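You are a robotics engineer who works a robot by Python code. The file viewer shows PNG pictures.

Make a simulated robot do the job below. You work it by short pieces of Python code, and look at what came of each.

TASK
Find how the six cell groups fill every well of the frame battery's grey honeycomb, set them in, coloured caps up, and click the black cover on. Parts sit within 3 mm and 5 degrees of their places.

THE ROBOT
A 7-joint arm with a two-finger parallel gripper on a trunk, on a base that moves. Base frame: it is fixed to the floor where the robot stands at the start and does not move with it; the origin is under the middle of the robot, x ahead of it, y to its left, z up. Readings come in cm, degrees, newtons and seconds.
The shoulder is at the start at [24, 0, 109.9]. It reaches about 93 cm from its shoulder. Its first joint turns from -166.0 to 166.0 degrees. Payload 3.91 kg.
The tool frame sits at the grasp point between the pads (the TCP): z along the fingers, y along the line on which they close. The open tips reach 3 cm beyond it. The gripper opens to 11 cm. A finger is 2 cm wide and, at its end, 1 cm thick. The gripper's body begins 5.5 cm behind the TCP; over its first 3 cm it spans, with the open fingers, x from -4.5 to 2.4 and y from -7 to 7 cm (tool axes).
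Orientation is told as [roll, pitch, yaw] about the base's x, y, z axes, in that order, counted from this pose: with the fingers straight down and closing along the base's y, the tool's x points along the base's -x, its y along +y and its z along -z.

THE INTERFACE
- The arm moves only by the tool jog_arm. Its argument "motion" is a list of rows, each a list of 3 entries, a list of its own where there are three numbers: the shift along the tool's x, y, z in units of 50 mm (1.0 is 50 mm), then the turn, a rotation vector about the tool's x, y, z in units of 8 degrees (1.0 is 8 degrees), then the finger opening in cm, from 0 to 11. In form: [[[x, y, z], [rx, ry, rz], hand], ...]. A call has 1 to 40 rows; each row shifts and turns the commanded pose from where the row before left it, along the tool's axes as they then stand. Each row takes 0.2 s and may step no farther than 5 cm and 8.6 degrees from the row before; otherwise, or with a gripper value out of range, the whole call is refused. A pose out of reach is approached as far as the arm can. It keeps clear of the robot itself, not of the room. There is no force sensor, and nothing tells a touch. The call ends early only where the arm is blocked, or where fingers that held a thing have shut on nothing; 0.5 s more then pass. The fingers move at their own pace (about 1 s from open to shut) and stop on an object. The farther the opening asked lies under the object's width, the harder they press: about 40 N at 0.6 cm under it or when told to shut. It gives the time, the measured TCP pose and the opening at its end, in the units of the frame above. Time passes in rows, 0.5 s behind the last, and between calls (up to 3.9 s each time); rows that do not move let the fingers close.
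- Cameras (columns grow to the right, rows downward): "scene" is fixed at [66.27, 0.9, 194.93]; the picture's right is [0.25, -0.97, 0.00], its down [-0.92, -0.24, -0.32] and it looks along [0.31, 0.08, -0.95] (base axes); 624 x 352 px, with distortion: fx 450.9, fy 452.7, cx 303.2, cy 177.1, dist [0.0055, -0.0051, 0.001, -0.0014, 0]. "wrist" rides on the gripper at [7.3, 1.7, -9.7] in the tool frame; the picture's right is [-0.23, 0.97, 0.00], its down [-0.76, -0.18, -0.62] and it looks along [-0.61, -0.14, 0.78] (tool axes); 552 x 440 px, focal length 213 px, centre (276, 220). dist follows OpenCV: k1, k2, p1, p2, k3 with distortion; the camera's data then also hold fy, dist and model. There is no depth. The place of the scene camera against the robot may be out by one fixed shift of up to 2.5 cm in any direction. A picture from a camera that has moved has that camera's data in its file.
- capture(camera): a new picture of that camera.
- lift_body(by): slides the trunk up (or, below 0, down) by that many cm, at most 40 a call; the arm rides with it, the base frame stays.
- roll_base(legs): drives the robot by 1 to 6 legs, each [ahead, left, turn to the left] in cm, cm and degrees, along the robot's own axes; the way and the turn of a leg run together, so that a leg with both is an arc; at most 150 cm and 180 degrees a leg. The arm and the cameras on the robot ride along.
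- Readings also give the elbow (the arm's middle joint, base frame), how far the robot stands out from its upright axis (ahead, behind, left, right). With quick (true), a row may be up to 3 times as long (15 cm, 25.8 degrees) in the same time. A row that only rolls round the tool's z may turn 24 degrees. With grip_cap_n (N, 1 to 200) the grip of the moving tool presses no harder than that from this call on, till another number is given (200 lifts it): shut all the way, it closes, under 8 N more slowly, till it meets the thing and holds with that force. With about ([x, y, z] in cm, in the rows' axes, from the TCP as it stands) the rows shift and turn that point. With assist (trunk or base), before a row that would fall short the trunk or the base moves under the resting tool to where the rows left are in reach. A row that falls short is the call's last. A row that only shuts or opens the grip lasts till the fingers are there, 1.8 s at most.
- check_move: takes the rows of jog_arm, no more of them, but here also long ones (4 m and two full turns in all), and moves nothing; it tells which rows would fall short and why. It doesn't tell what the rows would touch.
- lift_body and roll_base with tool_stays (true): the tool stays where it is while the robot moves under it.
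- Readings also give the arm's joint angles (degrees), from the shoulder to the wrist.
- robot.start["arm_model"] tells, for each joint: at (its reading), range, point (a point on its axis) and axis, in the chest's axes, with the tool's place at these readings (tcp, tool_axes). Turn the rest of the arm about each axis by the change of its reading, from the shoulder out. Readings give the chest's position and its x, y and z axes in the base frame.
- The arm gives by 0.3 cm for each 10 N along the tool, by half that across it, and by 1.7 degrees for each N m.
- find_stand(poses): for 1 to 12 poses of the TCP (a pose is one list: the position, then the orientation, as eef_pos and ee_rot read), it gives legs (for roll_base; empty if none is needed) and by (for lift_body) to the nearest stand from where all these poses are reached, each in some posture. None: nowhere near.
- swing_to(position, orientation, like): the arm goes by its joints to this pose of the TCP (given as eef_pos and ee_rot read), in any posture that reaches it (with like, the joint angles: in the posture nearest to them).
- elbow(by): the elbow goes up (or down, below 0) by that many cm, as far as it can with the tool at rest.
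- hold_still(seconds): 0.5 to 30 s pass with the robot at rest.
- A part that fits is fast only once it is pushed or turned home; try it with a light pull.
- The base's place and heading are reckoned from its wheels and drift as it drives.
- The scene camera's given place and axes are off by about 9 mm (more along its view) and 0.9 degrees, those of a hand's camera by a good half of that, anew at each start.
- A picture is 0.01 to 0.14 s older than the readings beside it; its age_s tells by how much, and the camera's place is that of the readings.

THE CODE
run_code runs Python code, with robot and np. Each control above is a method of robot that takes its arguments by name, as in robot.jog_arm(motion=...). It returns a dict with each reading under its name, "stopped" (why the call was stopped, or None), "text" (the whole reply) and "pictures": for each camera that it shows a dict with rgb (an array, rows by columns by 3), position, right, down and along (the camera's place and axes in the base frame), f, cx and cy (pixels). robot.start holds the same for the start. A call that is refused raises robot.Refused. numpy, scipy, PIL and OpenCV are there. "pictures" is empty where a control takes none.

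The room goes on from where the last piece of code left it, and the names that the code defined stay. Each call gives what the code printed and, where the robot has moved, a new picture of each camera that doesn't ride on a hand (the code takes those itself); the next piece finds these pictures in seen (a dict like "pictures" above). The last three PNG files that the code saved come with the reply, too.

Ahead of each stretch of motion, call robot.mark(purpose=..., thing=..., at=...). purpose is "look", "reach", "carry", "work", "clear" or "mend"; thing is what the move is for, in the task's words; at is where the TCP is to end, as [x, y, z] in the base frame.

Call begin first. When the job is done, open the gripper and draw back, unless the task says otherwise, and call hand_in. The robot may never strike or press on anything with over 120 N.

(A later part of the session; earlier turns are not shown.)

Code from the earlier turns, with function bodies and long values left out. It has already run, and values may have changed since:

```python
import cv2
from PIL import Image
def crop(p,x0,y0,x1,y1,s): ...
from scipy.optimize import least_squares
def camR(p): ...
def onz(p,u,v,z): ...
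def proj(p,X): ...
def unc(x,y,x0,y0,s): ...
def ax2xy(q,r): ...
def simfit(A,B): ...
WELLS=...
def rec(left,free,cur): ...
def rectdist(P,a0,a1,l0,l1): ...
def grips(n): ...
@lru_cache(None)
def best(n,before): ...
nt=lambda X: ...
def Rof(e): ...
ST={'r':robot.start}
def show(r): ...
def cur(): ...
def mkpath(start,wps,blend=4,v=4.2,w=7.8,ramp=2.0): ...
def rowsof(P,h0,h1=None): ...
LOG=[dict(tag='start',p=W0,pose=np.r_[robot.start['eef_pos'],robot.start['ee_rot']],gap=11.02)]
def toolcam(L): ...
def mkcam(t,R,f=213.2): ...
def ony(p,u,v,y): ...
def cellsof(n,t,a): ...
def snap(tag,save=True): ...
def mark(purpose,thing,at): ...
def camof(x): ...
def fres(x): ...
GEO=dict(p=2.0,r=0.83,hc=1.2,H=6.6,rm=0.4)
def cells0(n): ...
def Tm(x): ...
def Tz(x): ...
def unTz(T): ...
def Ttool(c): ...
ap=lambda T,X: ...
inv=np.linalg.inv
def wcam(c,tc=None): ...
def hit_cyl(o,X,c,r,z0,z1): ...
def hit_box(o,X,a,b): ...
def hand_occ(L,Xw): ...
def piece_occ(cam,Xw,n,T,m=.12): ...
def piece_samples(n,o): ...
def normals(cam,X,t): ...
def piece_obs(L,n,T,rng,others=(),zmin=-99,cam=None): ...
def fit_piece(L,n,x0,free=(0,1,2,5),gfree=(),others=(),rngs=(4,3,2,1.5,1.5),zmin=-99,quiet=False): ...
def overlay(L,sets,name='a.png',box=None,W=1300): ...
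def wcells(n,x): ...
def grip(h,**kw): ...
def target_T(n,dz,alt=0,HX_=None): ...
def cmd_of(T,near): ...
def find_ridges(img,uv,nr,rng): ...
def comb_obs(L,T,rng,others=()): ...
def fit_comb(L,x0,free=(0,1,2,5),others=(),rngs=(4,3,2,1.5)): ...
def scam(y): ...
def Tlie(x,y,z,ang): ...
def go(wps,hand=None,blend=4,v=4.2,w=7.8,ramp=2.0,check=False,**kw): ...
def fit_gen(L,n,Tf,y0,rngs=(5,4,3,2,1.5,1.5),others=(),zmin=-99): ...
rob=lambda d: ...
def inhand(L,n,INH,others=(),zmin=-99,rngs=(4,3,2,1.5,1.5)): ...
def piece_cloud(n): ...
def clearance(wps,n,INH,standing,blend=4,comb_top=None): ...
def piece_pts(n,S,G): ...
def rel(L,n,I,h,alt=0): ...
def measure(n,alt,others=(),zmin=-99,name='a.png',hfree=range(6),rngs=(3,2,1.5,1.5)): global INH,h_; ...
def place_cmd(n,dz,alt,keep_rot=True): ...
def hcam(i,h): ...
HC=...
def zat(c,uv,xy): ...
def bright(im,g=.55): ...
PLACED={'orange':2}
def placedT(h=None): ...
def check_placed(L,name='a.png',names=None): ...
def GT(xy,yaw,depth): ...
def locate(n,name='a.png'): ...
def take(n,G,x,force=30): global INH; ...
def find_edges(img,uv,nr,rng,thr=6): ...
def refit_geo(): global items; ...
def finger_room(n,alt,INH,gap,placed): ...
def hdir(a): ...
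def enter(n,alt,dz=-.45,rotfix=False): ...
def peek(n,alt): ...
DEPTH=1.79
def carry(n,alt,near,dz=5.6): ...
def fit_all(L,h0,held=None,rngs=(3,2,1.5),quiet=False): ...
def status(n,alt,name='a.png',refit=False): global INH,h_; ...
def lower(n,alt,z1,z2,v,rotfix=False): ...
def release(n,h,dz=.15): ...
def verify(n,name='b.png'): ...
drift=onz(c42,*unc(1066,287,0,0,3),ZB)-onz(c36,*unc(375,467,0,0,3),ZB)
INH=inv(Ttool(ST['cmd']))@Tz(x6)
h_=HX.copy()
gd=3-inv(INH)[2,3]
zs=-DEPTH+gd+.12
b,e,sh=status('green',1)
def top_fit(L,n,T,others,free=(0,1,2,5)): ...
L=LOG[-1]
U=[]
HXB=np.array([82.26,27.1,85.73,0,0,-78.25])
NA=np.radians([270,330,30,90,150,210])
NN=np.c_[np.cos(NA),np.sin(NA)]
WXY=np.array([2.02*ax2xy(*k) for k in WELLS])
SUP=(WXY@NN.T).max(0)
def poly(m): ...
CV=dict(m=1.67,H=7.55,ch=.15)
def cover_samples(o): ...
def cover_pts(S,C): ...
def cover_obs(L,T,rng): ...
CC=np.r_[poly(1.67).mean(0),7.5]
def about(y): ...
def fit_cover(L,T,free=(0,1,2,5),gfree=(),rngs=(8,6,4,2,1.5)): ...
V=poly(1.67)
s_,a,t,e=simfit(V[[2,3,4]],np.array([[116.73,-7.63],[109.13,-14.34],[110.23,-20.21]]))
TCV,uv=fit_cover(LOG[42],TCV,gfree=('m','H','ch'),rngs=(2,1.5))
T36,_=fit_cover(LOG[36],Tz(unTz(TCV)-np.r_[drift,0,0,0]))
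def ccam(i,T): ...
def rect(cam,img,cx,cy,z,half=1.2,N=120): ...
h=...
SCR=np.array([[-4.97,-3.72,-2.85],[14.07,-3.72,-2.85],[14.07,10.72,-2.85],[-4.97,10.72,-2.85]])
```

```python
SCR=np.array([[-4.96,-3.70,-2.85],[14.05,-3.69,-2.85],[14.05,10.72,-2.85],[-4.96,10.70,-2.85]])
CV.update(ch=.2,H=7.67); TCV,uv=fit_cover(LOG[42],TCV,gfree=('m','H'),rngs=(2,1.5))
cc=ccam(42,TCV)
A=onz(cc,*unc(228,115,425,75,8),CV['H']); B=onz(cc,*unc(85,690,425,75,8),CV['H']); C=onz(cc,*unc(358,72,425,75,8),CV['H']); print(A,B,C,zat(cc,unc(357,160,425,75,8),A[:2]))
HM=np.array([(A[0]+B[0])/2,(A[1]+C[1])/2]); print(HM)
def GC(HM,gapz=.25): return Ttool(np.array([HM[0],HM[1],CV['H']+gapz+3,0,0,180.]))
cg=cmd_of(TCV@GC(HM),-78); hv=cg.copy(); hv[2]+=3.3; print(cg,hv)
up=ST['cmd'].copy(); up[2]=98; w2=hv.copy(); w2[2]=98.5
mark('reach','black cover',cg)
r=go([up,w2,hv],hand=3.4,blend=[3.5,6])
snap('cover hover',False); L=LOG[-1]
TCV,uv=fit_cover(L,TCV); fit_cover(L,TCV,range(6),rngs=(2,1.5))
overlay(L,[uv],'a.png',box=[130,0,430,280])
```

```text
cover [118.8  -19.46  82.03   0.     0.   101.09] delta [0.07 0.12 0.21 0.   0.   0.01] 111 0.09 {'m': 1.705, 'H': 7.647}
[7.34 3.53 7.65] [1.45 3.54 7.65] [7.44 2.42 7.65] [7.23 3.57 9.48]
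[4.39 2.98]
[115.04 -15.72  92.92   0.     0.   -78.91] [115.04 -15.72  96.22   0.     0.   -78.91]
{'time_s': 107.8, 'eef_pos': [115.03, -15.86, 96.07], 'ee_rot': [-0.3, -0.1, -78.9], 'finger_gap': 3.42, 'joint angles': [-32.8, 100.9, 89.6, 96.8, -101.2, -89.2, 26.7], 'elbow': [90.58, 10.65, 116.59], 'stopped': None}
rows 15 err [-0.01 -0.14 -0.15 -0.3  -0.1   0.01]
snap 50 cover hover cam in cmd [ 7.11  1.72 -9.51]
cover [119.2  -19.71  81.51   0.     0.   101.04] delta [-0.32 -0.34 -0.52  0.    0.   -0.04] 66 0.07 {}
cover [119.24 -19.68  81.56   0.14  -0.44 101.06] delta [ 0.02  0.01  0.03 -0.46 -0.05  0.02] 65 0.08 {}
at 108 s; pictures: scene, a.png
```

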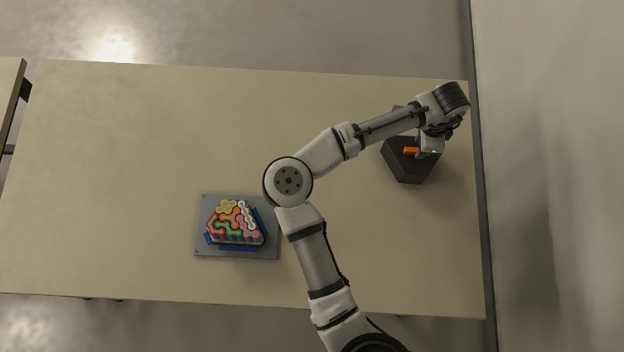

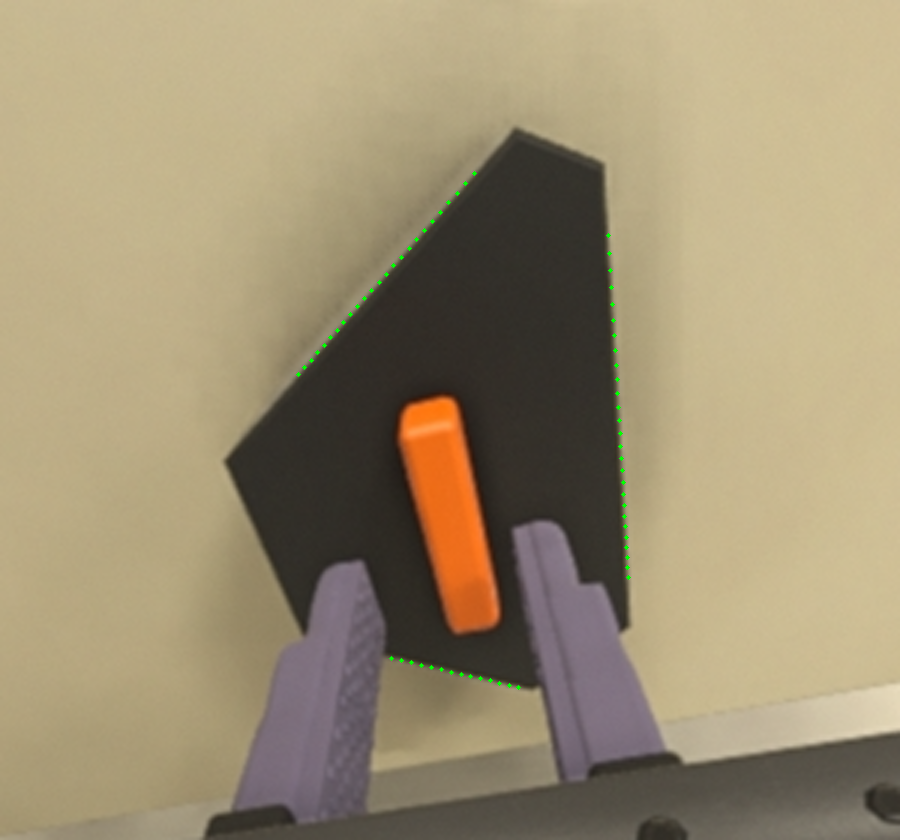

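```python
cam=wcam(L['cmd']); V=poly(CV['m'])
Q=np.array([onz(cam,*unc(*q,130,0,3),81.85+7.45) for q in [(630,625),(604,163),(516,127),(225,460)]]); s_,a,t,e=simfit(V[:4],Q); print(s_,a,t,e)
print(ap(inv(Tz([*t,81.85,0,0,a])),Q),V[:4])
TCV,uv=fit_cover(L,Tz([*t,81.85,0,0,a]))
overlay(L,[uv,proj(cam,ap(TCV,np.c_[V,[7.45]*6]))],'a.png',box=[190,30,360,240])
print(cover_samples(ap(inv(TCV),cam['position'])[0])[::6])
```

```text
0.9952727878583003 101.00866035183093 [119.05 -19.33] [0.02 0.01 0.01 0.02]
[[-0.99 -1.68  7.45]
 [11.04 -1.69  7.45]
 [12.02 -0.    7.45]
 [ 7.    8.65  7.45]] [[-0.98 -1.7 ]
 [11.08 -1.7 ]
 [12.07  0.  ]
 [ 7.04  8.7 ]]
cover [119.2  -19.71  81.51   0.     0.   101.04] delta [-0.41 -0.07 -0.34  0.    0.    0.03] 66 0.07 {}
[[0.   0.08 1.  ]
 [0.   0.25 1.  ]
 [0.   0.43 1.  ]
 [0.   0.6  1.  ]
 [0.   0.78 1.  ]
 [1.   0.08 1.  ]
 [2.   0.15 0.  ]
 [2.   0.36 0.  ]
 [2.   0.57 0.  ]
 [2.   0.78 0.  ]
 [3.   0.14 1.  ]
 [3.   0.5  1.  ]
 [3.   0.86 1.  ]
 [4.   0.26 1.  ]
 [4.   0.52 1.  ]
 [4.   0.79 1.  ]
 [5.   0.29 1.  ]
 [5.   0.92 1.  ]]
at 108 s; pictures: a.png
```

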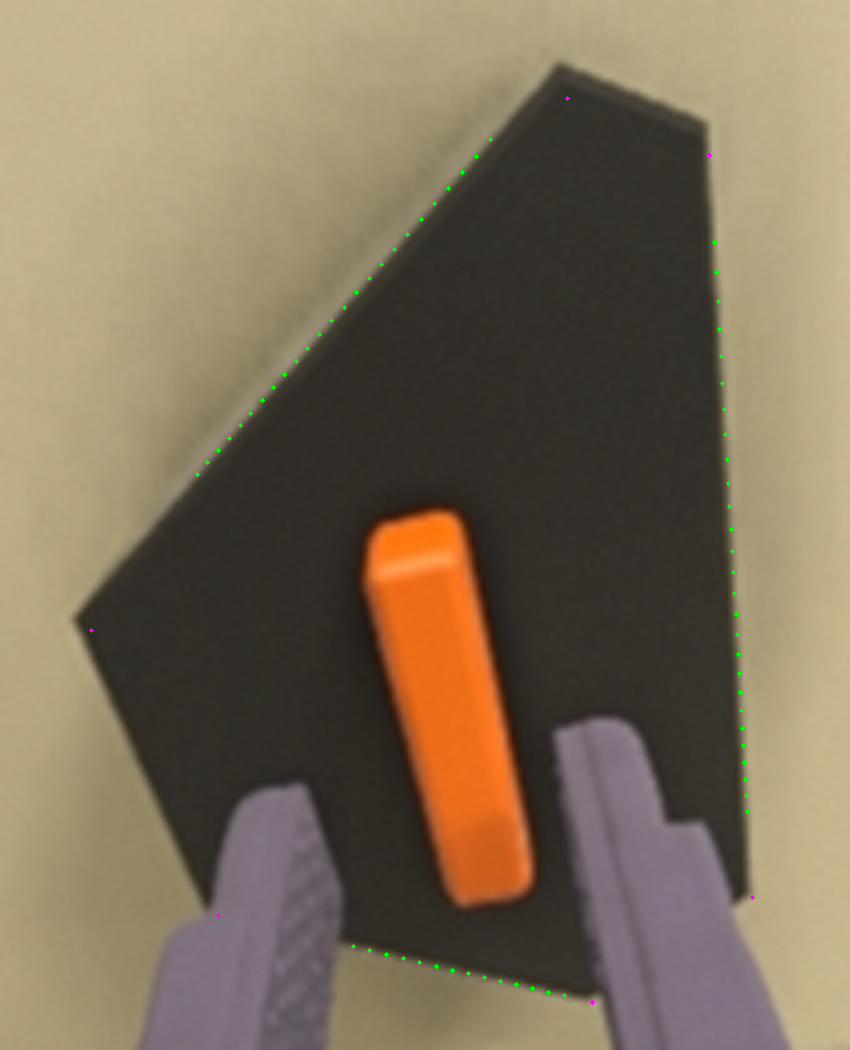

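```python
def cover_samples(o):
    S=[]; fr=NN@o[:2]-(SUP+CV['m'])
    for i in range(6):
        V=poly(CV['m']); n_=max(8,int(np.linalg.norm(V[(i+1)%6]-V[i])/.3))
        for t in np.linspace(.08,.92,n_):
            if fr[i]>2.5: S.append((i,t,0))
            elif fr[i]+(o[2]-CV['H'])>0: S.append((i,t,1))
            else: S.append((i,t,2))
        if (fr[i]>0)!=(fr[i-1]>0) and max(fr[i],fr[i-1])>2.5:
            for t in np.linspace(.08,.9,12): S.append((i,t,3))
    return np.array(S)
TCV,uv=fit_cover(L,Tz([*t,81.85,0,0,a]),rngs=(3,2,1.5))
TS={50:TCV,42:fit_cover(LOG[42],TCV)[0],43:fit_cover(LOG[43],TCV,rngs=(4,3,2,1.5))[0],36:fit_cover(LOG[36],T36)[0]}
O={i:cover_obs(LOG[i],T,1.5) for i,T in TS.items()}; zp={50:81.87,42:81.8,43:81.87,36:81.73}
def f(y):
    C=dict(zip(['m','H','ch'],y[:3])); R=[[(y[2]-.2)/.05]]
    for (i,T),d in zip(TS.items(),y[3:].reshape(-1,6)):
        S,e,nr=O[i]; T2=T@about(d); R+=[rob(((proj(wcam(LOG[i]['cmd']),ap(T2,cover_pts(S,C)[0]))-e)*nr).sum(1))/.4,d[3:5]/.2,[(T2[2,3]-zp[i])/.1]]
    return np.concatenate(R)
o=least_squares(f,np.r_[1.7,7.65,.2,np.zeros(24)]); CV.update(dict(zip(['m','H','ch'],map(float,o.x[:3])))); print(CV,o.x[3:].reshape(-1,6))
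TCV,uv=fit_cover(L,TCV,rngs=(2,1.5)); T6,_=fit_cover(L,TCV,range(6),rngs=(2,1.5))
cc=ccam(50,TCV)
print([onz(cc,*unc(*q,190,30,5),CV['H']+z) for q,z in [((415,515),0),((365,590),1.75),((466,570),1.75),((495,900),1.8)]])
overlay(L,[uv],'a.png',box=[190,30,360,240])
```

```text
cover [119.05 -19.36  81.88   0.     0.   101.03] delta [-0.03  0.01  0.03  0.    0.    0.02] 114 0.06 {}
cover [118.81 -19.46  82.02   0.     0.   101.11] delta [-0.06  0.26  0.14  0.    0.    0.08] 144 0.09 {}
cover [119.16 -19.41  81.96   0.     0.   101.  ] delta [-0.08 -0.1   0.08  0.    0.   -0.03] 36 0.11 {}
cover [119.47 -19.98  81.74   0.     0.   101.22] delta [0.17 0.19 0.26 0.   0.   0.04] 123 0.09 {}
{'m': 1.7179244959162696, 'H': 7.676890115583601, 'ch': 0.207821486807601} [[-0.02  0.   -0.06  0.01  0.01 -0.01]
 [-0.01 -0.04 -0.07  0.1   0.15 -0.09]
 [ 0.    0.07 -0.08  0.06  0.1   0.07]
 [-0.04 -0.04 -0.05 -0.   -0.09  0.06]]
cover [119.05 -19.37  81.82   0.     0.   101.02] delta [-0.02  0.   -0.06  0.    0.   -0.01] 114 0.07 {}
cover [119.03 -19.39  81.81  -0.16   0.21 101.01] delta [ 0.   -0.01 -0.01  0.23  0.12 -0.01] 114 0.07 {}
[array([7.39, 2.93, 7.68]), array([7.05, 3.72, 9.43]), array([7.  , 2.29, 9.43]), array([1.43, 2.96, 9.48])]
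at 108 s; pictures: a.png
```

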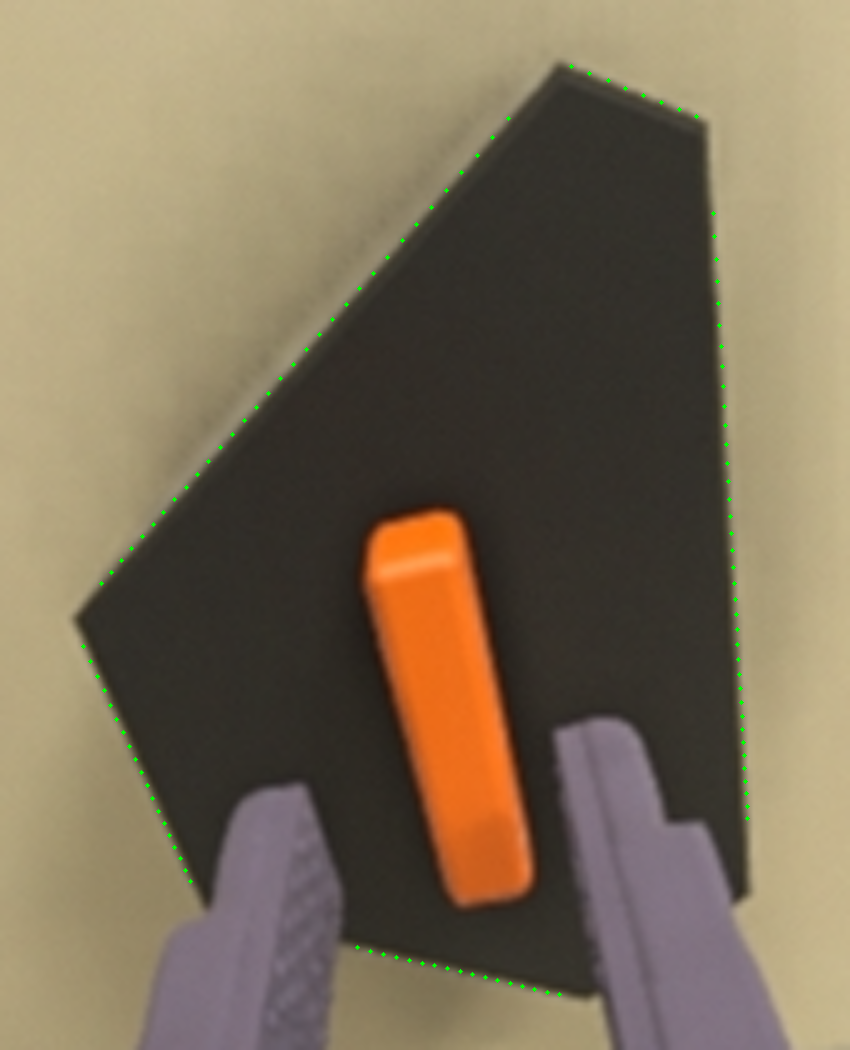

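```python
HM=np.array([4.38,2.95]); cg=cmd_of(TCV@GC(HM,.2),-78); w1=cg.copy(); w1[2]+=2.4
mark('reach','black cover',cg)
go([w1,cg],v=2,blend=.5,ramp=1.5)
grip(0,grip_cap_n=40)
snap('cover gripped',False); L=LOG[-1]
TCV,uv=fit_cover(L,TCV,rngs=(4,2,1.5)); T6,_=fit_cover(L,TCV,range(6),rngs=(2,1.5))
INC=inv(Ttool(ST['cmd']))@TCV; INC6=inv(Ttool(ST['cmd']))@T6; print(inv(INC)[:3,3])
overlay(L,[uv],'a.png',box=[170,20,380,270])
```

```text
{'time_s': 108.9, 'eef_pos': [115.42, -15.67, 92.65], 'ee_rot': [-0.2, -0.2, -78.9], 'finger_gap': 3.39, 'joint angles': [-32.7, 98.7, 92.6, 97.0, -98.5, -86.4, 26.7], 'elbow': [90.79, 10.56, 115.19], 'stopped': None}
rows 4 err [ 0.1  -0.03 -0.05 -0.2  -0.2   0.08]
{'time_s': 109.7, 'eef_pos': [115.41, -15.67, 92.67], 'ee_rot': [-0.2, -0.2, -78.9], 'finger_gap': 1.32, 'joint angles': [-32.7, 98.7, 92.6, 97.1, -98.5, -86.4, 26.6], 'elbow': [90.79, 10.56, 115.19], 'stopped': None}
snap 51 cover gripped cam in cmd [ 7.4   1.83 -9.69]
cover [119.07 -19.48  81.78   0.     0.   101.06] delta [-0.11 -0.   -0.05  0.    0.    0.04] 110 0.09 {}
cover [119.07 -19.52  81.78  -0.31   0.05 101.03] delta [ 0.   -0.   -0.01  0.11  0.3  -0.04] 110 0.08 {}
[ 4.49  2.95 10.92]
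at 110 s; pictures: scene, a.png
```

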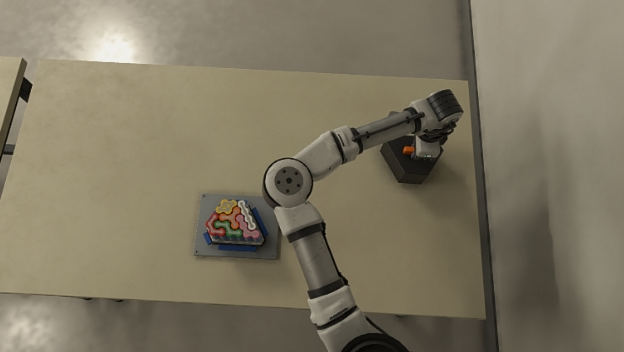

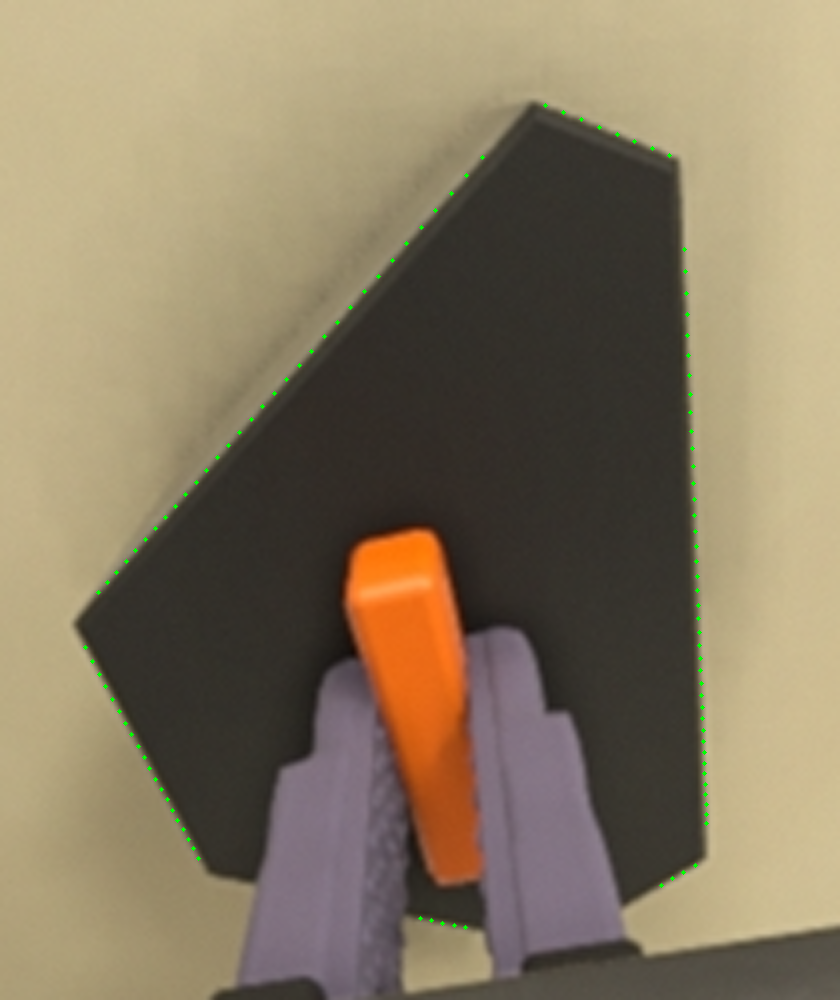

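```python
INC=INC@about(np.array([0,0,0,.12,.15,0]))
def cover_T(dz,h): return Tz(h)@Tz([0,0,dz,0,0,0])
c=cmd_of(cover_T(5.8,HXB)@inv(INC),100); print(c)
c1=c.copy(); c1[2]+=2.2; up=ST['cmd'].copy(); up[2]=c1[2]; up[5]+=20; u0=ST['cmd'].copy(); u0[2]+=2
mark('carry','black cover',c)
go([u0,up,c1,c],blend=[1,5,2],v=3.5,w=7.5,ramp=3)
from scipy.ndimage import gaussian_filter
def screws(L,h,idx=(1,2),half=.8):
    i=LOG.index(L) if False else [k for k,q in enumerate(LOG) if q is L][0]; c=hcam(i,h); out=[]; ims=[]
    for k in idx:
        N=161; im=rect(c,L['p']['rgb'],*SCR[k],half=half,N=N); g=im.astype(float).mean(2); d=gaussian_filter(g,8)-gaussian_filter(g,16)
        m=25; v,u=np.unravel_index(np.argmin(d[m:-m,m:-m]),(N-2*m,N-2*m)); u+=m; v+=m
        out.append(proj(c,SCR[k]+[(u-80)*half/80,-(v-80)*half/80,0])[0]); im=im.copy(); cv2.circle(im,(int(u),int(v)),2,(0,255,0),-1); ims.append(im)
    return np.array(out),np.hstack(ims)
def cover_status(name='a.png',upd=True):
    global h_,INC,INC6
    snap('cover status',False); L=LOG[-1]; cam=wcam(L['cmd'])
    T6,uv=fit_cover(L,Ttool(L['cmd'])@INC6,range(6),rngs=(3,1.5,1.2))
    sv,ims=screws(L,h_); h0=h_.copy()
    o=least_squares(lambda y:np.r_[(proj(cam,ap(Tz(y),SCR[[1,2]]))-sv).ravel()/.2,y[3:5]/.15,(y[5]-HXB[5])/.25,(y[2]-HXB[2])/.5],h0); h_=o.x
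    e=unTz(inv(Tz(h_))@Ttool(L['cmd'])@INC); b=ap(inv(Tz(h_))@Ttool(L['cmd'])@INC,[*HM,0])[0]-[*HM,0]
    b6=ap(inv(Tz(h_))@T6,[*HM,0])[0]-[*HM,0]
    print('battery',h_,'rim off',b.round(3).tolist(),'tilt,yaw',e[3:],'| by new fit',b6)
    overlay(L,[uv,sv],name,box=[130,0,400,270]); Image.fromarray(ims).save('s.png'); return b,e
h_=HXB.copy(); b,e=cover_status()
```

```text
[ 86.07  23.31 102.45   0.12   0.15 101.71]
{'time_s': 116.1, 'eef_pos': [86.12, 23.35, 102.44], 'ee_rot': [0.3, 0.3, 101.8], 'finger_gap': 1.31, 'joint angles': [-105.2, 106.3, 79.4, 115.5, -109.6, -92.4, -102.3], 'elbow': [50.55, 20.4, 120.45], 'stopped': None}
rows 29 err [ 0.05  0.04 -0.01  0.18  0.15  0.09]
snap 52 cover status cam in cmd [ 7.43  1.51 -9.53]
cover [ 82.29  27.13  91.52   0.24  -0.18 -78.33] delta [ 0.    0.   -0.    0.23  0.05 -0.05] 108 0.09 {}
battery [ 82.44  27.15  85.79  -0.     0.   -78.  ] rim off [0.025, -0.209, 5.738] tilt,yaw [ 0.01  0.   -0.25] | by new fit [ 0.   -0.18  5.73]
at 116 s; pictures: scene, a.png, s.png
```

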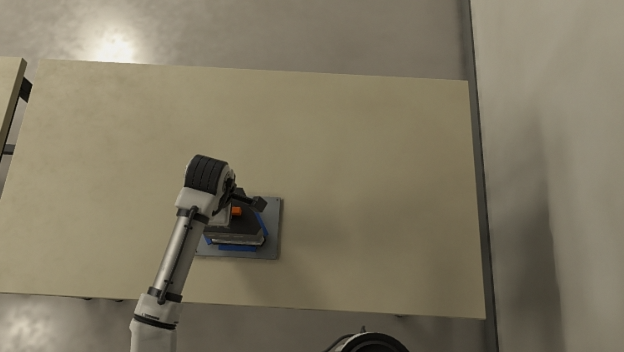

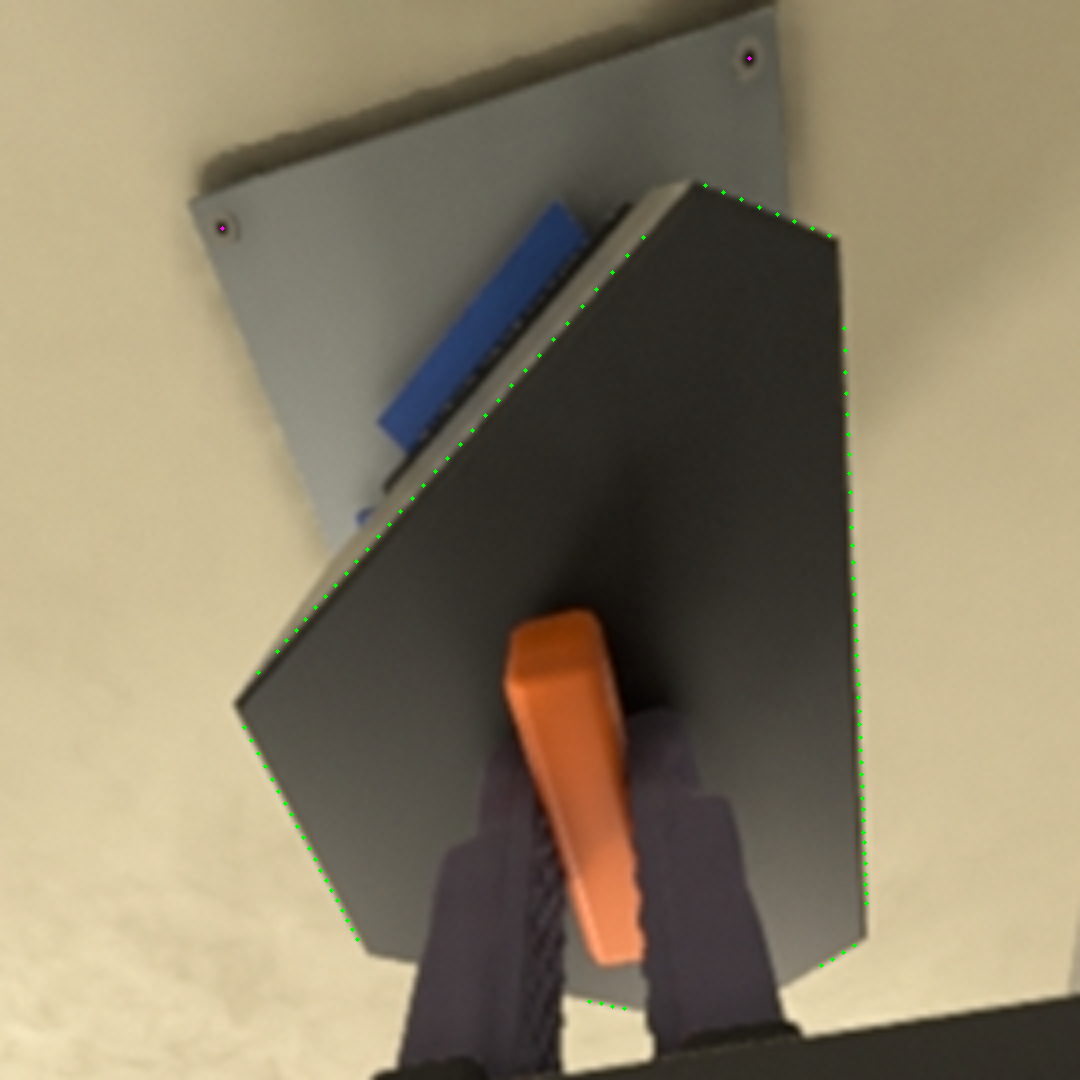

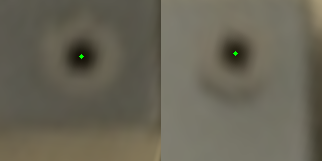

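```python
def cover_cmd(dz,rot=False):
    T=cover_T(dz,h_)
    if rot: return cmd_of(T@inv(INC),ST['cmd'][5])
    c=ST['cmd'].copy(); c[:3]+=ap(T,[*HM,0])[0]-ap(Ttool(c)@INC,[*HM,0])[0]; return c
c1,c2=cover_cmd(4.8,True),cover_cmd(.4,True); c1[5]-=.08; c2[5]-=.08
mark('carry','black cover',c2); go([c1,c2],v=1.2,blend=.3,ramp=1.5)
b,e=cover_status()
```

```text
{'time_s': 117.6, 'eef_pos': [86.33, 23.45, 97.07], 'ee_rot': [0.3, 0.3, 101.7], 'finger_gap': 1.31, 'joint angles': [-104.6, 102.9, 85.3, 117.8, -103.9, -88.2, -103.4], 'elbow': [50.34, 21.53, 118.19], 'stopped': None}
rows 6 err [ 0.06  0.07 -0.04  0.17  0.15 -0.17]
snap 53 cover status cam in cmd [ 7.16  1.51 -9.66]
cover [ 82.5   27.22  86.17   0.45  -0.43 -78.18] delta [-0.   -0.01 -0.02  0.53  0.21 -0.06] 108 0.1 {}
battery [ 82.31  27.28  85.53   0.     0.01 -77.84] rim off [0.163, 0.085, 0.666] tilt,yaw [ 0.01 -0.01 -0.25] | by new fit [0.12 0.14 0.64]
at 118 s; pictures: scene, a.png, s.png
```

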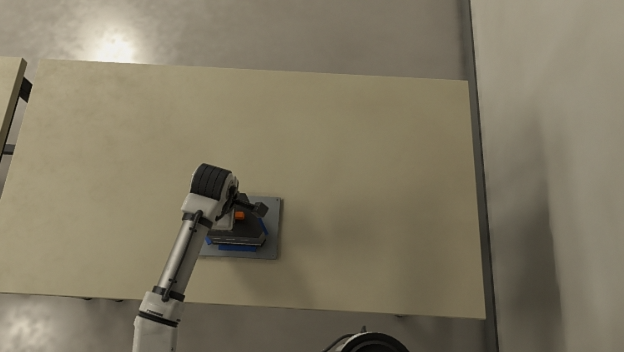

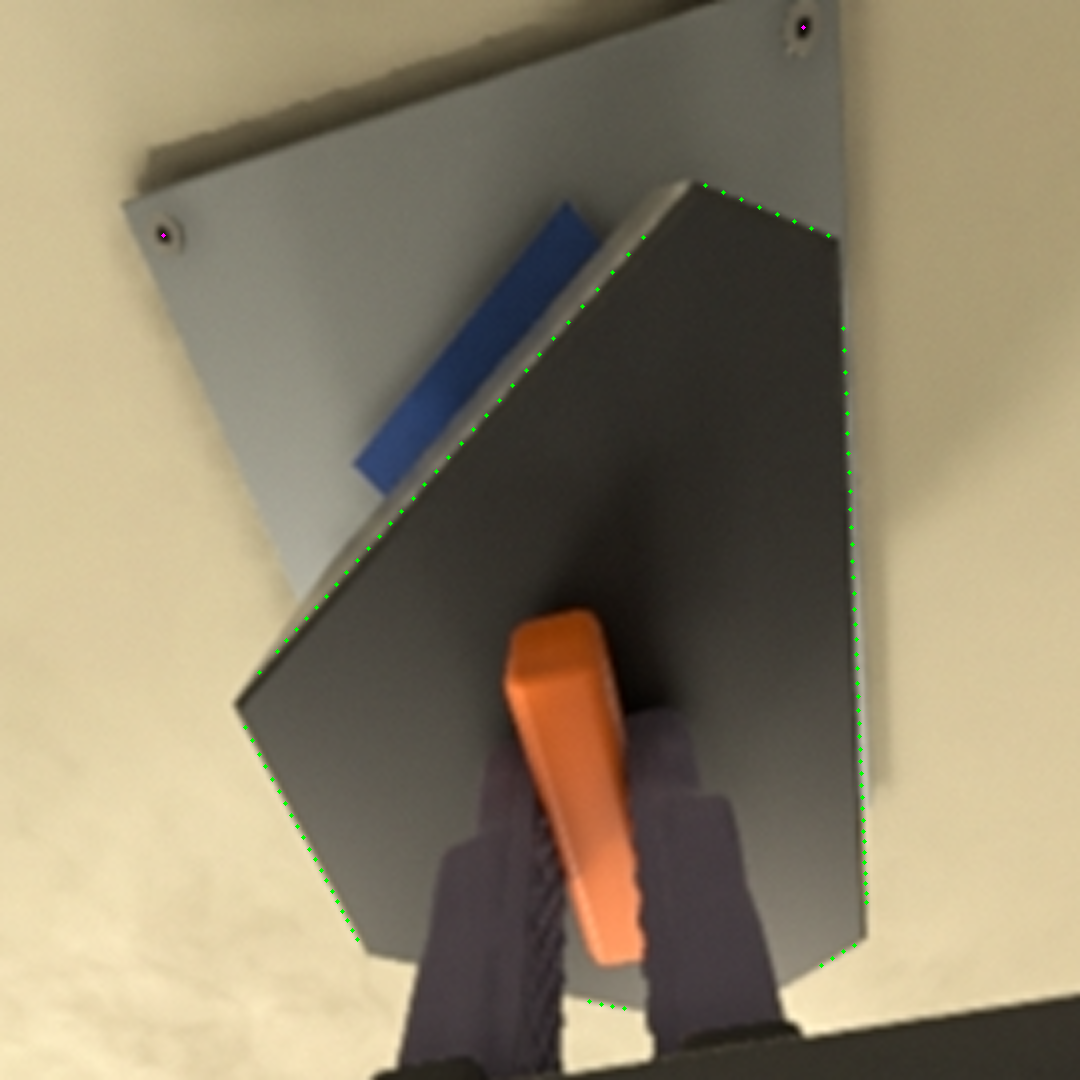

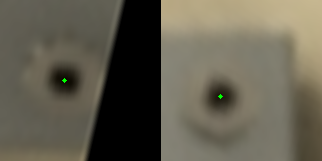

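```python
def line_fit(i,h,ang,d,z,s0,s1,rng=2.5):
    c=hcam(i,h); n=np.array([np.cos(np.radians(ang)),np.sin(np.radians(ang)),0]); t=np.array([-n[1],n[0],0]); s=np.linspace(s0,s1,40)
    X=n*d+s[:,None]*t+[0,0,z]; uv,nr=normals(c,X,np.tile(t,(40,1))); e,ok=find_edges(LOG[i]['p']['rgb'],uv,nr,rng,8); ok&=(uv[:,1]>4)
    Q=np.array([onz(c,*q,z) for q in e[ok]]); o=least_squares(lambda y:Q@n-y[0]-y[1]*(Q@t-(s0+s1)/2),[d,0],loss='soft_l1',f_scale=.02)
    return round(float(o.x[0]),3),round(float(-np.degrees(o.x[1])),2),int(ok.sum())
c=hcam(53,h_); print([onz(c,*unc(*q,130,0,4),-2.1)[:2]@np.array([[.866,-.5],[.5,.866]]) for q in [(567,203),(353,465)]])
HH={20:fit_comb(LOG[20],[82.94,26.35,85.58,0,0,-78.35],others=[q for q in placedT([82.94,26.35,85.58,0,0,-78.35]) if q[0] in('orange','white')],rngs=(2,1.5))[0],25:[82.76,26.25,85.66,.02,.04,-78.46],26:[82.72,26.27,85.6,.04,.01,-78.49],52:[82.44,27.15,85.79,0,0,-78.0],53:h_}
for i,h in HH.items():
    out=[]
    for a in [(30,11.55,-2.1,-3.5,2),(90,11.45,-3.05,9.5,14),(0,14.8,-3.0,-1,10.5)]:
        try: out.append(line_fit(i,h,*a))
        except Exception as ex: out.append(None)
    sv,_=screws(LOG[i],h); print(i,out,[onz(hcam(i,h),*q,-2.85)[:2].round(2).tolist() for q in sv])
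Image.fromarray(np.hstack([bright(rect(hcam(i,HH[i]),LOG[i]['p']['rgb'],9,4,-2.5,half=8.5,N=560),.8) for i in (25,52,53)])).save('a.png')
Image.fromarray(bright(crop(seen['scene'],190,185,290,265,10),.7)).save('b.png')
```

```text
[array([11.62, -4.79]), array([11.62,  2.79])]
comb [ 82.94  26.36  85.57   0.     0.   -78.35] n 48 mad 0.05
20 [(11.667, 1.93, 38), None, (14.797, 0.47, 40)] [[14.09, -3.61], [14.04, 10.86]]
25 [(11.692, 0.57, 40), None, (14.727, 0.3, 35)] [[14.07, -3.61], [13.99, 10.76]]
26 [(11.689, 0.46, 40), None, (14.735, 0.11, 31)] [[14.1, -3.61], [14.0, 10.75]]
52 [(11.69, 0.01, 40), None, (14.807, 0.26, 40)] [[14.05, -3.69], [14.04, 10.73]]
53 [(11.691, 0.07, 40), None, (14.802, 0.24, 40)] [[14.05, -3.69], [14.05, 10.72]]
at 118 s; pictures: a.png, b.png
```

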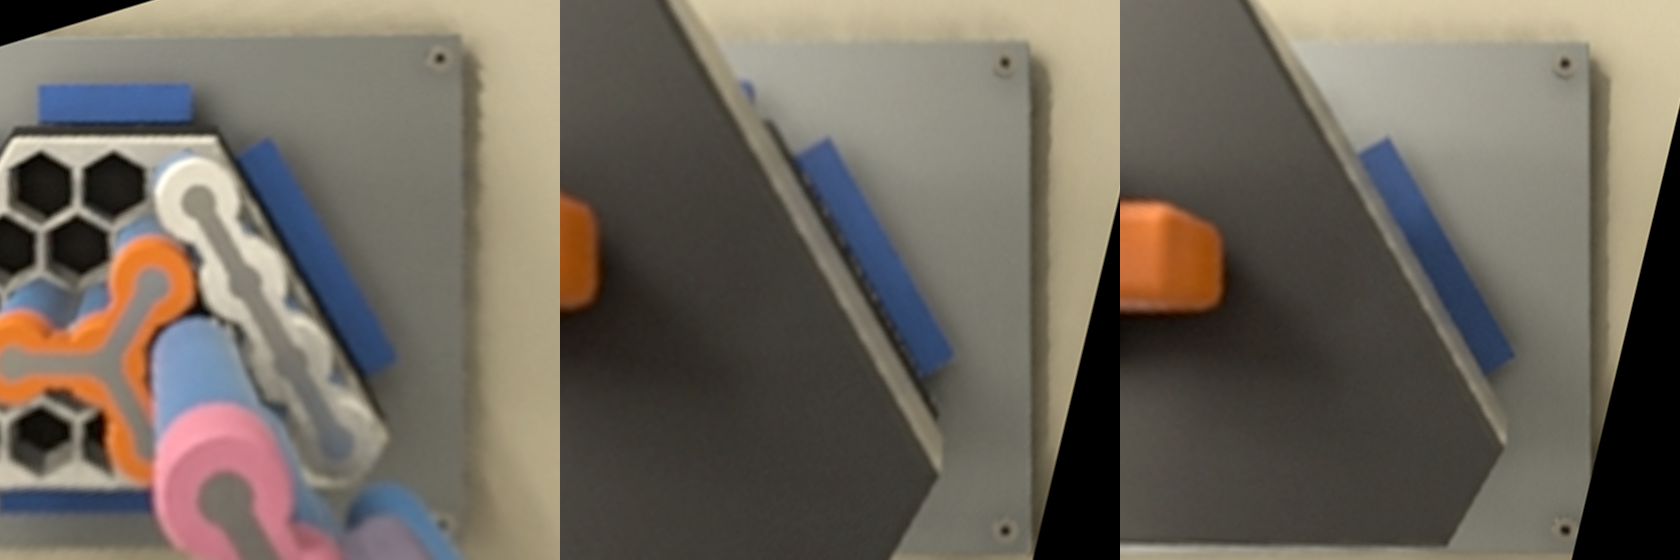

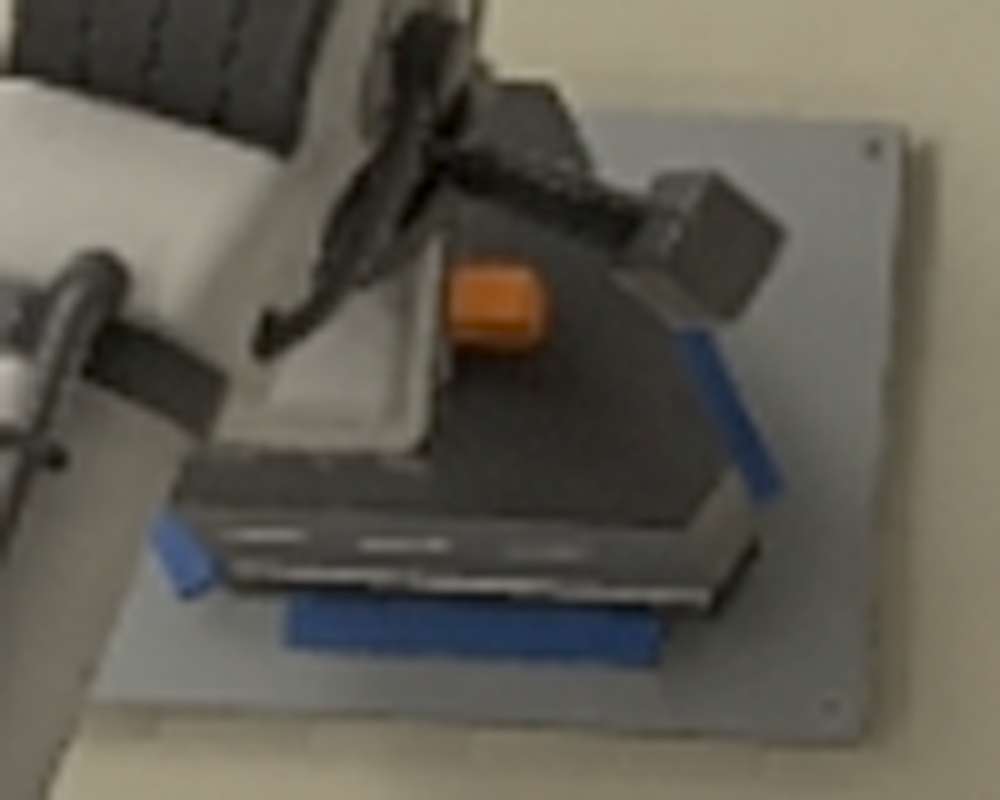

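```python
c1,c2=cover_cmd(.35,True),cover_cmd(-.6,True)
mark('carry','black cover',c2); go([c1,c2],v=.4,w=1,blend=.05,ramp=1)
b,e=cover_status()
Image.fromarray(bright(crop(robot.capture(camera='scene')['pictures']['scene'],190,185,290,265,10),.7)).save('b.png')
```

```text
{'time_s': 119.0, 'eef_pos': [86.34, 23.59, 95.85], 'ee_rot': [0.1, 0.2, 102.2], 'finger_gap': 1.31, 'joint angles': [-104.7, 101.8, 86.7, 118.2, -102.3, -87.4, -104.0], 'elbow': [50.33, 21.26, 117.3], 'stopped': None}
rows 5 err [ 0.19  0.07  0.   -0.03  0.05  0.08]
snap 54 cover status cam in cmd [ 7.27  1.55 -9.6 ]
cover [ 82.35  27.33  84.91   0.32  -0.27 -77.96] delta [ 0.   -0.   -0.01  0.35  0.11 -0.08] 109 0.1 {}
battery [ 82.37  27.32  85.62   0.     0.01 -78.12] rim off [0.006, -0.039, -0.696] tilt,yaw [-0.01  0.    0.29] | by new fit [-0.02 -0.   -0.71]
at 119 s; pictures: scene, a.png, s.png, b.png
```

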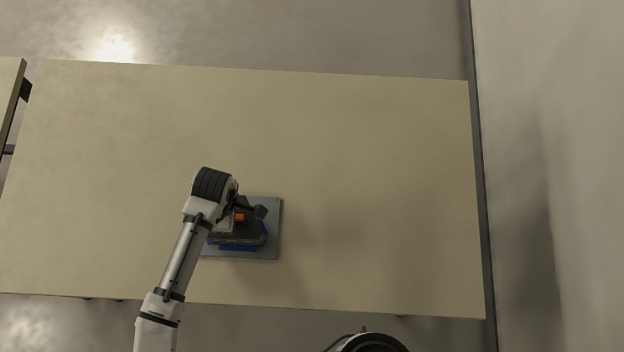

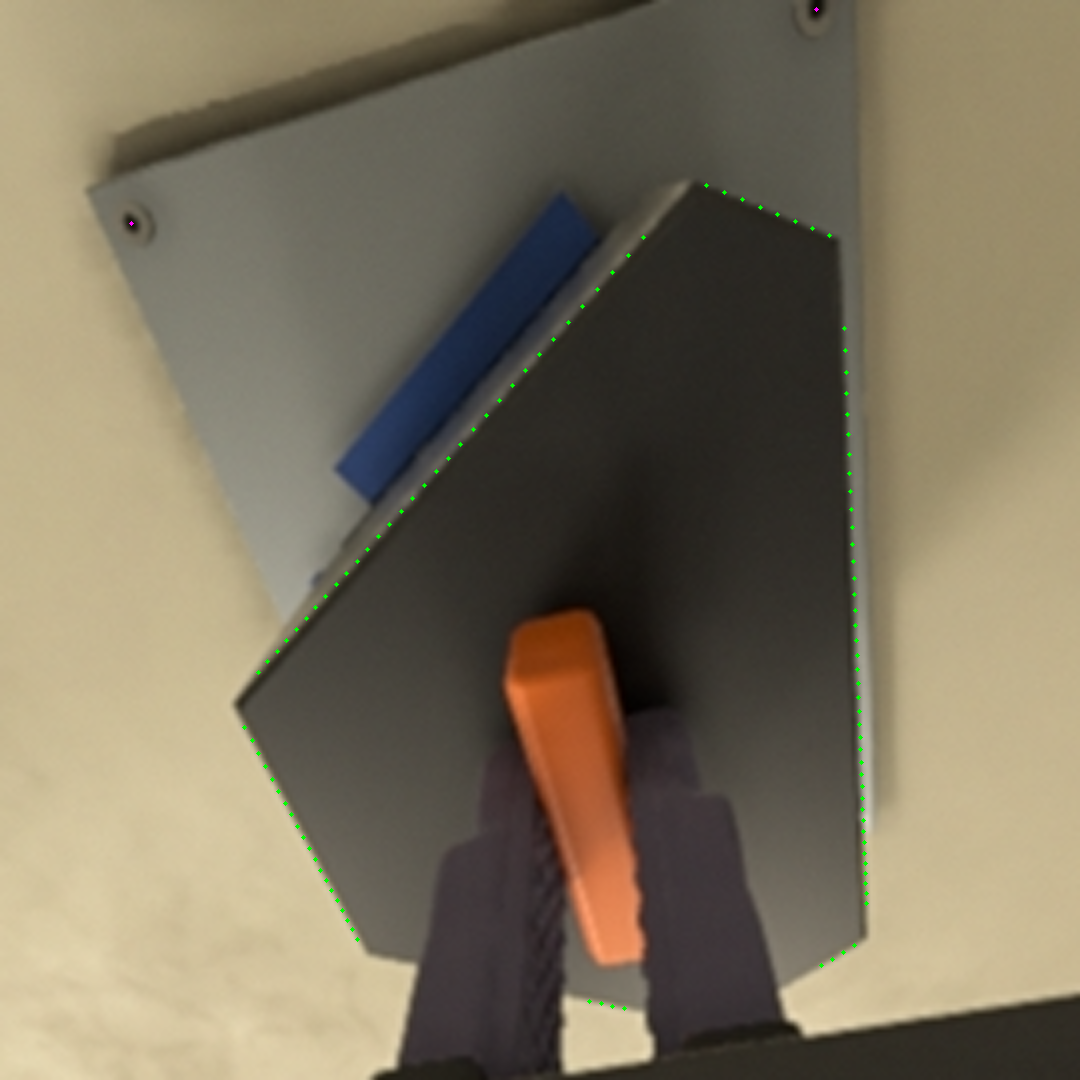

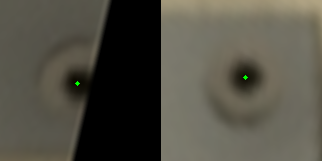

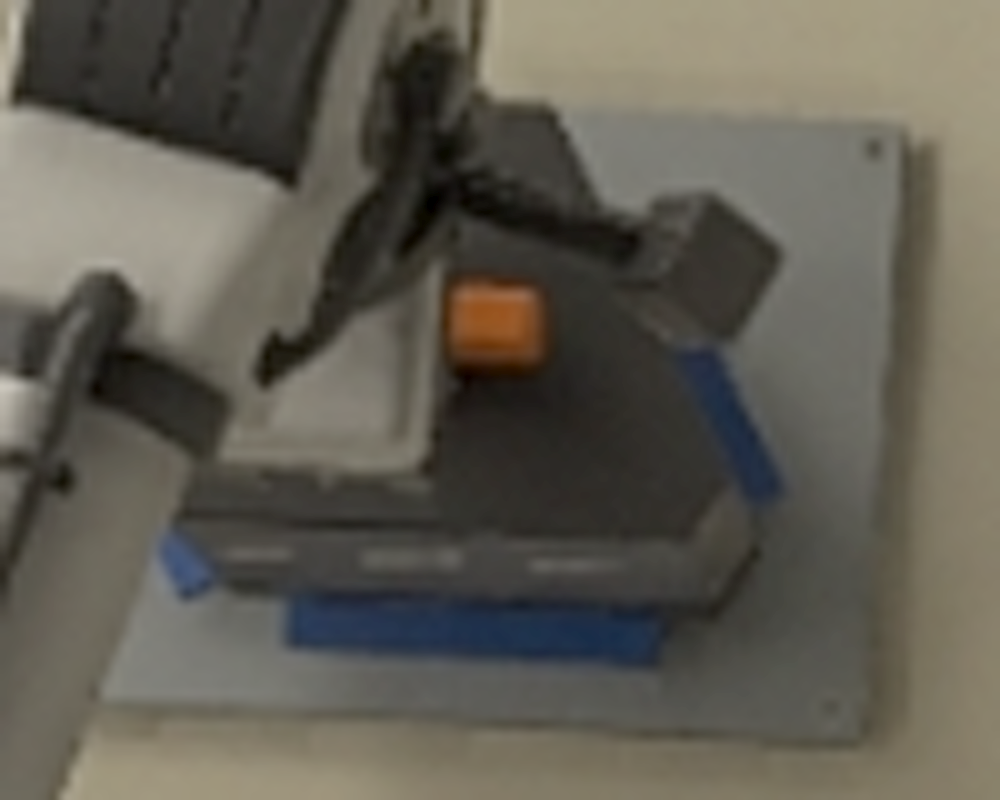

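```python
h54=h_.copy(); LN=[]
for ang,d,z,s0,s1 in [(30,11.69,-2.1,-3.5,2),(90,11.45,-3.05,-14.3,-8),(0,14.8,-3.0,2,10.5),(270,4.45,-3.05,5,12),(120,2.8,-2.1,10.8,11.5),(300,4.8,-2.1,10.8,11.5)]:
    if ang==120: s0,s1=-s1,-s0
    try:
        q=line_fit(54,h54,ang,d,z,s0,s1,1.5); print(ang,q); LN.append((ang,q[0],z,s0,s1,q[1]))
    except Exception as ex: print(ang,'none')
PLX=[];PLT=[]
for ang,d,z,s0,s1,da in LN:
    n=np.array([np.cos(np.radians(ang)),np.sin(np.radians(ang)),0]); t=np.array([-n[1],n[0],0]); s=np.linspace(s0,s1,int((s1-s0)*5)+3)
    PLX.append(n*(d-np.radians(da)*(s-(s0+s1)/2))[:,None]+s[:,None]*t+[0,0,z]); PLT.append(np.tile(t,(len(s),1)))
PLX=np.vstack(PLX);PLT=np.vstack(PLT)
def plate_fit(L,h):
    cam=wcam(L['cmd']); h=np.array(h,float)
    for rng in (6,4,2.5,1.5,1.2):
        uv,nr=normals(cam,ap(Tz(h),PLX),PLT@Tz(h)[:3,:3].T); e,ok=find_edges(L['p']['rgb'],uv,nr,rng,8); ok&=uv[:,1]>5
        o=least_squares(lambda y:((proj(cam,ap(Tz([*y[:3],0,0,y[3]]),PLX[ok]))-e[ok])*nr[ok]).sum(1),h[[0,1,2,5]],loss='soft_l1',f_scale=.3); h=np.r_[o.x[:3],0,0,o.x[3]]
    return h,proj(cam,ap(Tz(h),PLX[ok])),np.median(abs(o.fun))
def cover_state(L=None,name='a.png',guess=None):
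    if L is None: snap('cover state',False); L=LOG[-1]
    T6,uv=fit_cover(L,Ttool(L['cmd'])@INC6,range(6),rngs=(3,1.5,1.2))
    h0=h54.copy(); h0[2]=T6[2,3]-guess if guess is not None else min(h0[2],T6[2,3]+1.75)
    h,uvp,m=plate_fit(L,h0); b=ap(inv(Tz(h))@T6,[*HM,0])[0]-[*HM,0]
    print('battery',h,round(m,2),'rim',b,'arm give',round(h54[2]-h[2],2)); overlay(L,[uv,uvp],name,box=[120,0,400,270]); return b
for i in (53,54): cover_state(LOG[i])
c=ST['cmd'].copy(); c[2]-=1.3
mark('work','black cover',c); go([c],v=.5,ramp=1)
b=cover_state()
```

```text
30 (11.696, 0.06, 40)
90 (11.459, 0.29, 33)
0 (14.822, 0.25, 40)
270 (4.466, -1.14, 37)
120 (2.813, 1.17, 40)
300 (4.841, -0.91, 40)
cover [ 82.5   27.22  86.17   0.45  -0.43 -78.18] delta [-0.   -0.01 -0.02  0.53  0.21 -0.06] 108 0.1 {}
battery [ 82.43  27.34  85.31   0.     0.   -78.03] 0.23 rim [0.14 0.03 0.85] arm give 0.31
cover [ 82.35  27.33  84.91   0.32  -0.27 -77.96] delta [ 0.   -0.   -0.01  0.35  0.11 -0.08] 109 0.1 {}
battery [ 82.48  27.38  85.52   0.     0.   -78.48] 0.18 rim [-0.   -0.09 -0.61] arm give 0.1
{'time_s': 120.2, 'eef_pos': [86.21, 23.54, 94.72], 'ee_rot': [0.0, 0.0, 102.2], 'finger_gap': 1.31, 'joint angles': [-104.7, 101.0, 87.9, 118.8, -100.7, -86.5, -104.5], 'elbow': [49.97, 21.52, 116.69], 'stopped': None}
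rows 4 err [ 0.06  0.02  0.17 -0.13 -0.15  0.08]
snap 55 cover state cam in cmd [ 7.34  1.52 -9.88]
cover [ 82.35  27.33  83.61   0.37  -0.31 -77.95] delta [ 0.   -0.01 -0.01  0.4   0.15 -0.07] 109 0.09 {}
battery [ 82.38  27.3   85.4    0.     0.   -78.22] 0.18 rim [-0.05  0.   -1.79] arm give 0.22
at 120 s; pictures: scene, a.png
```

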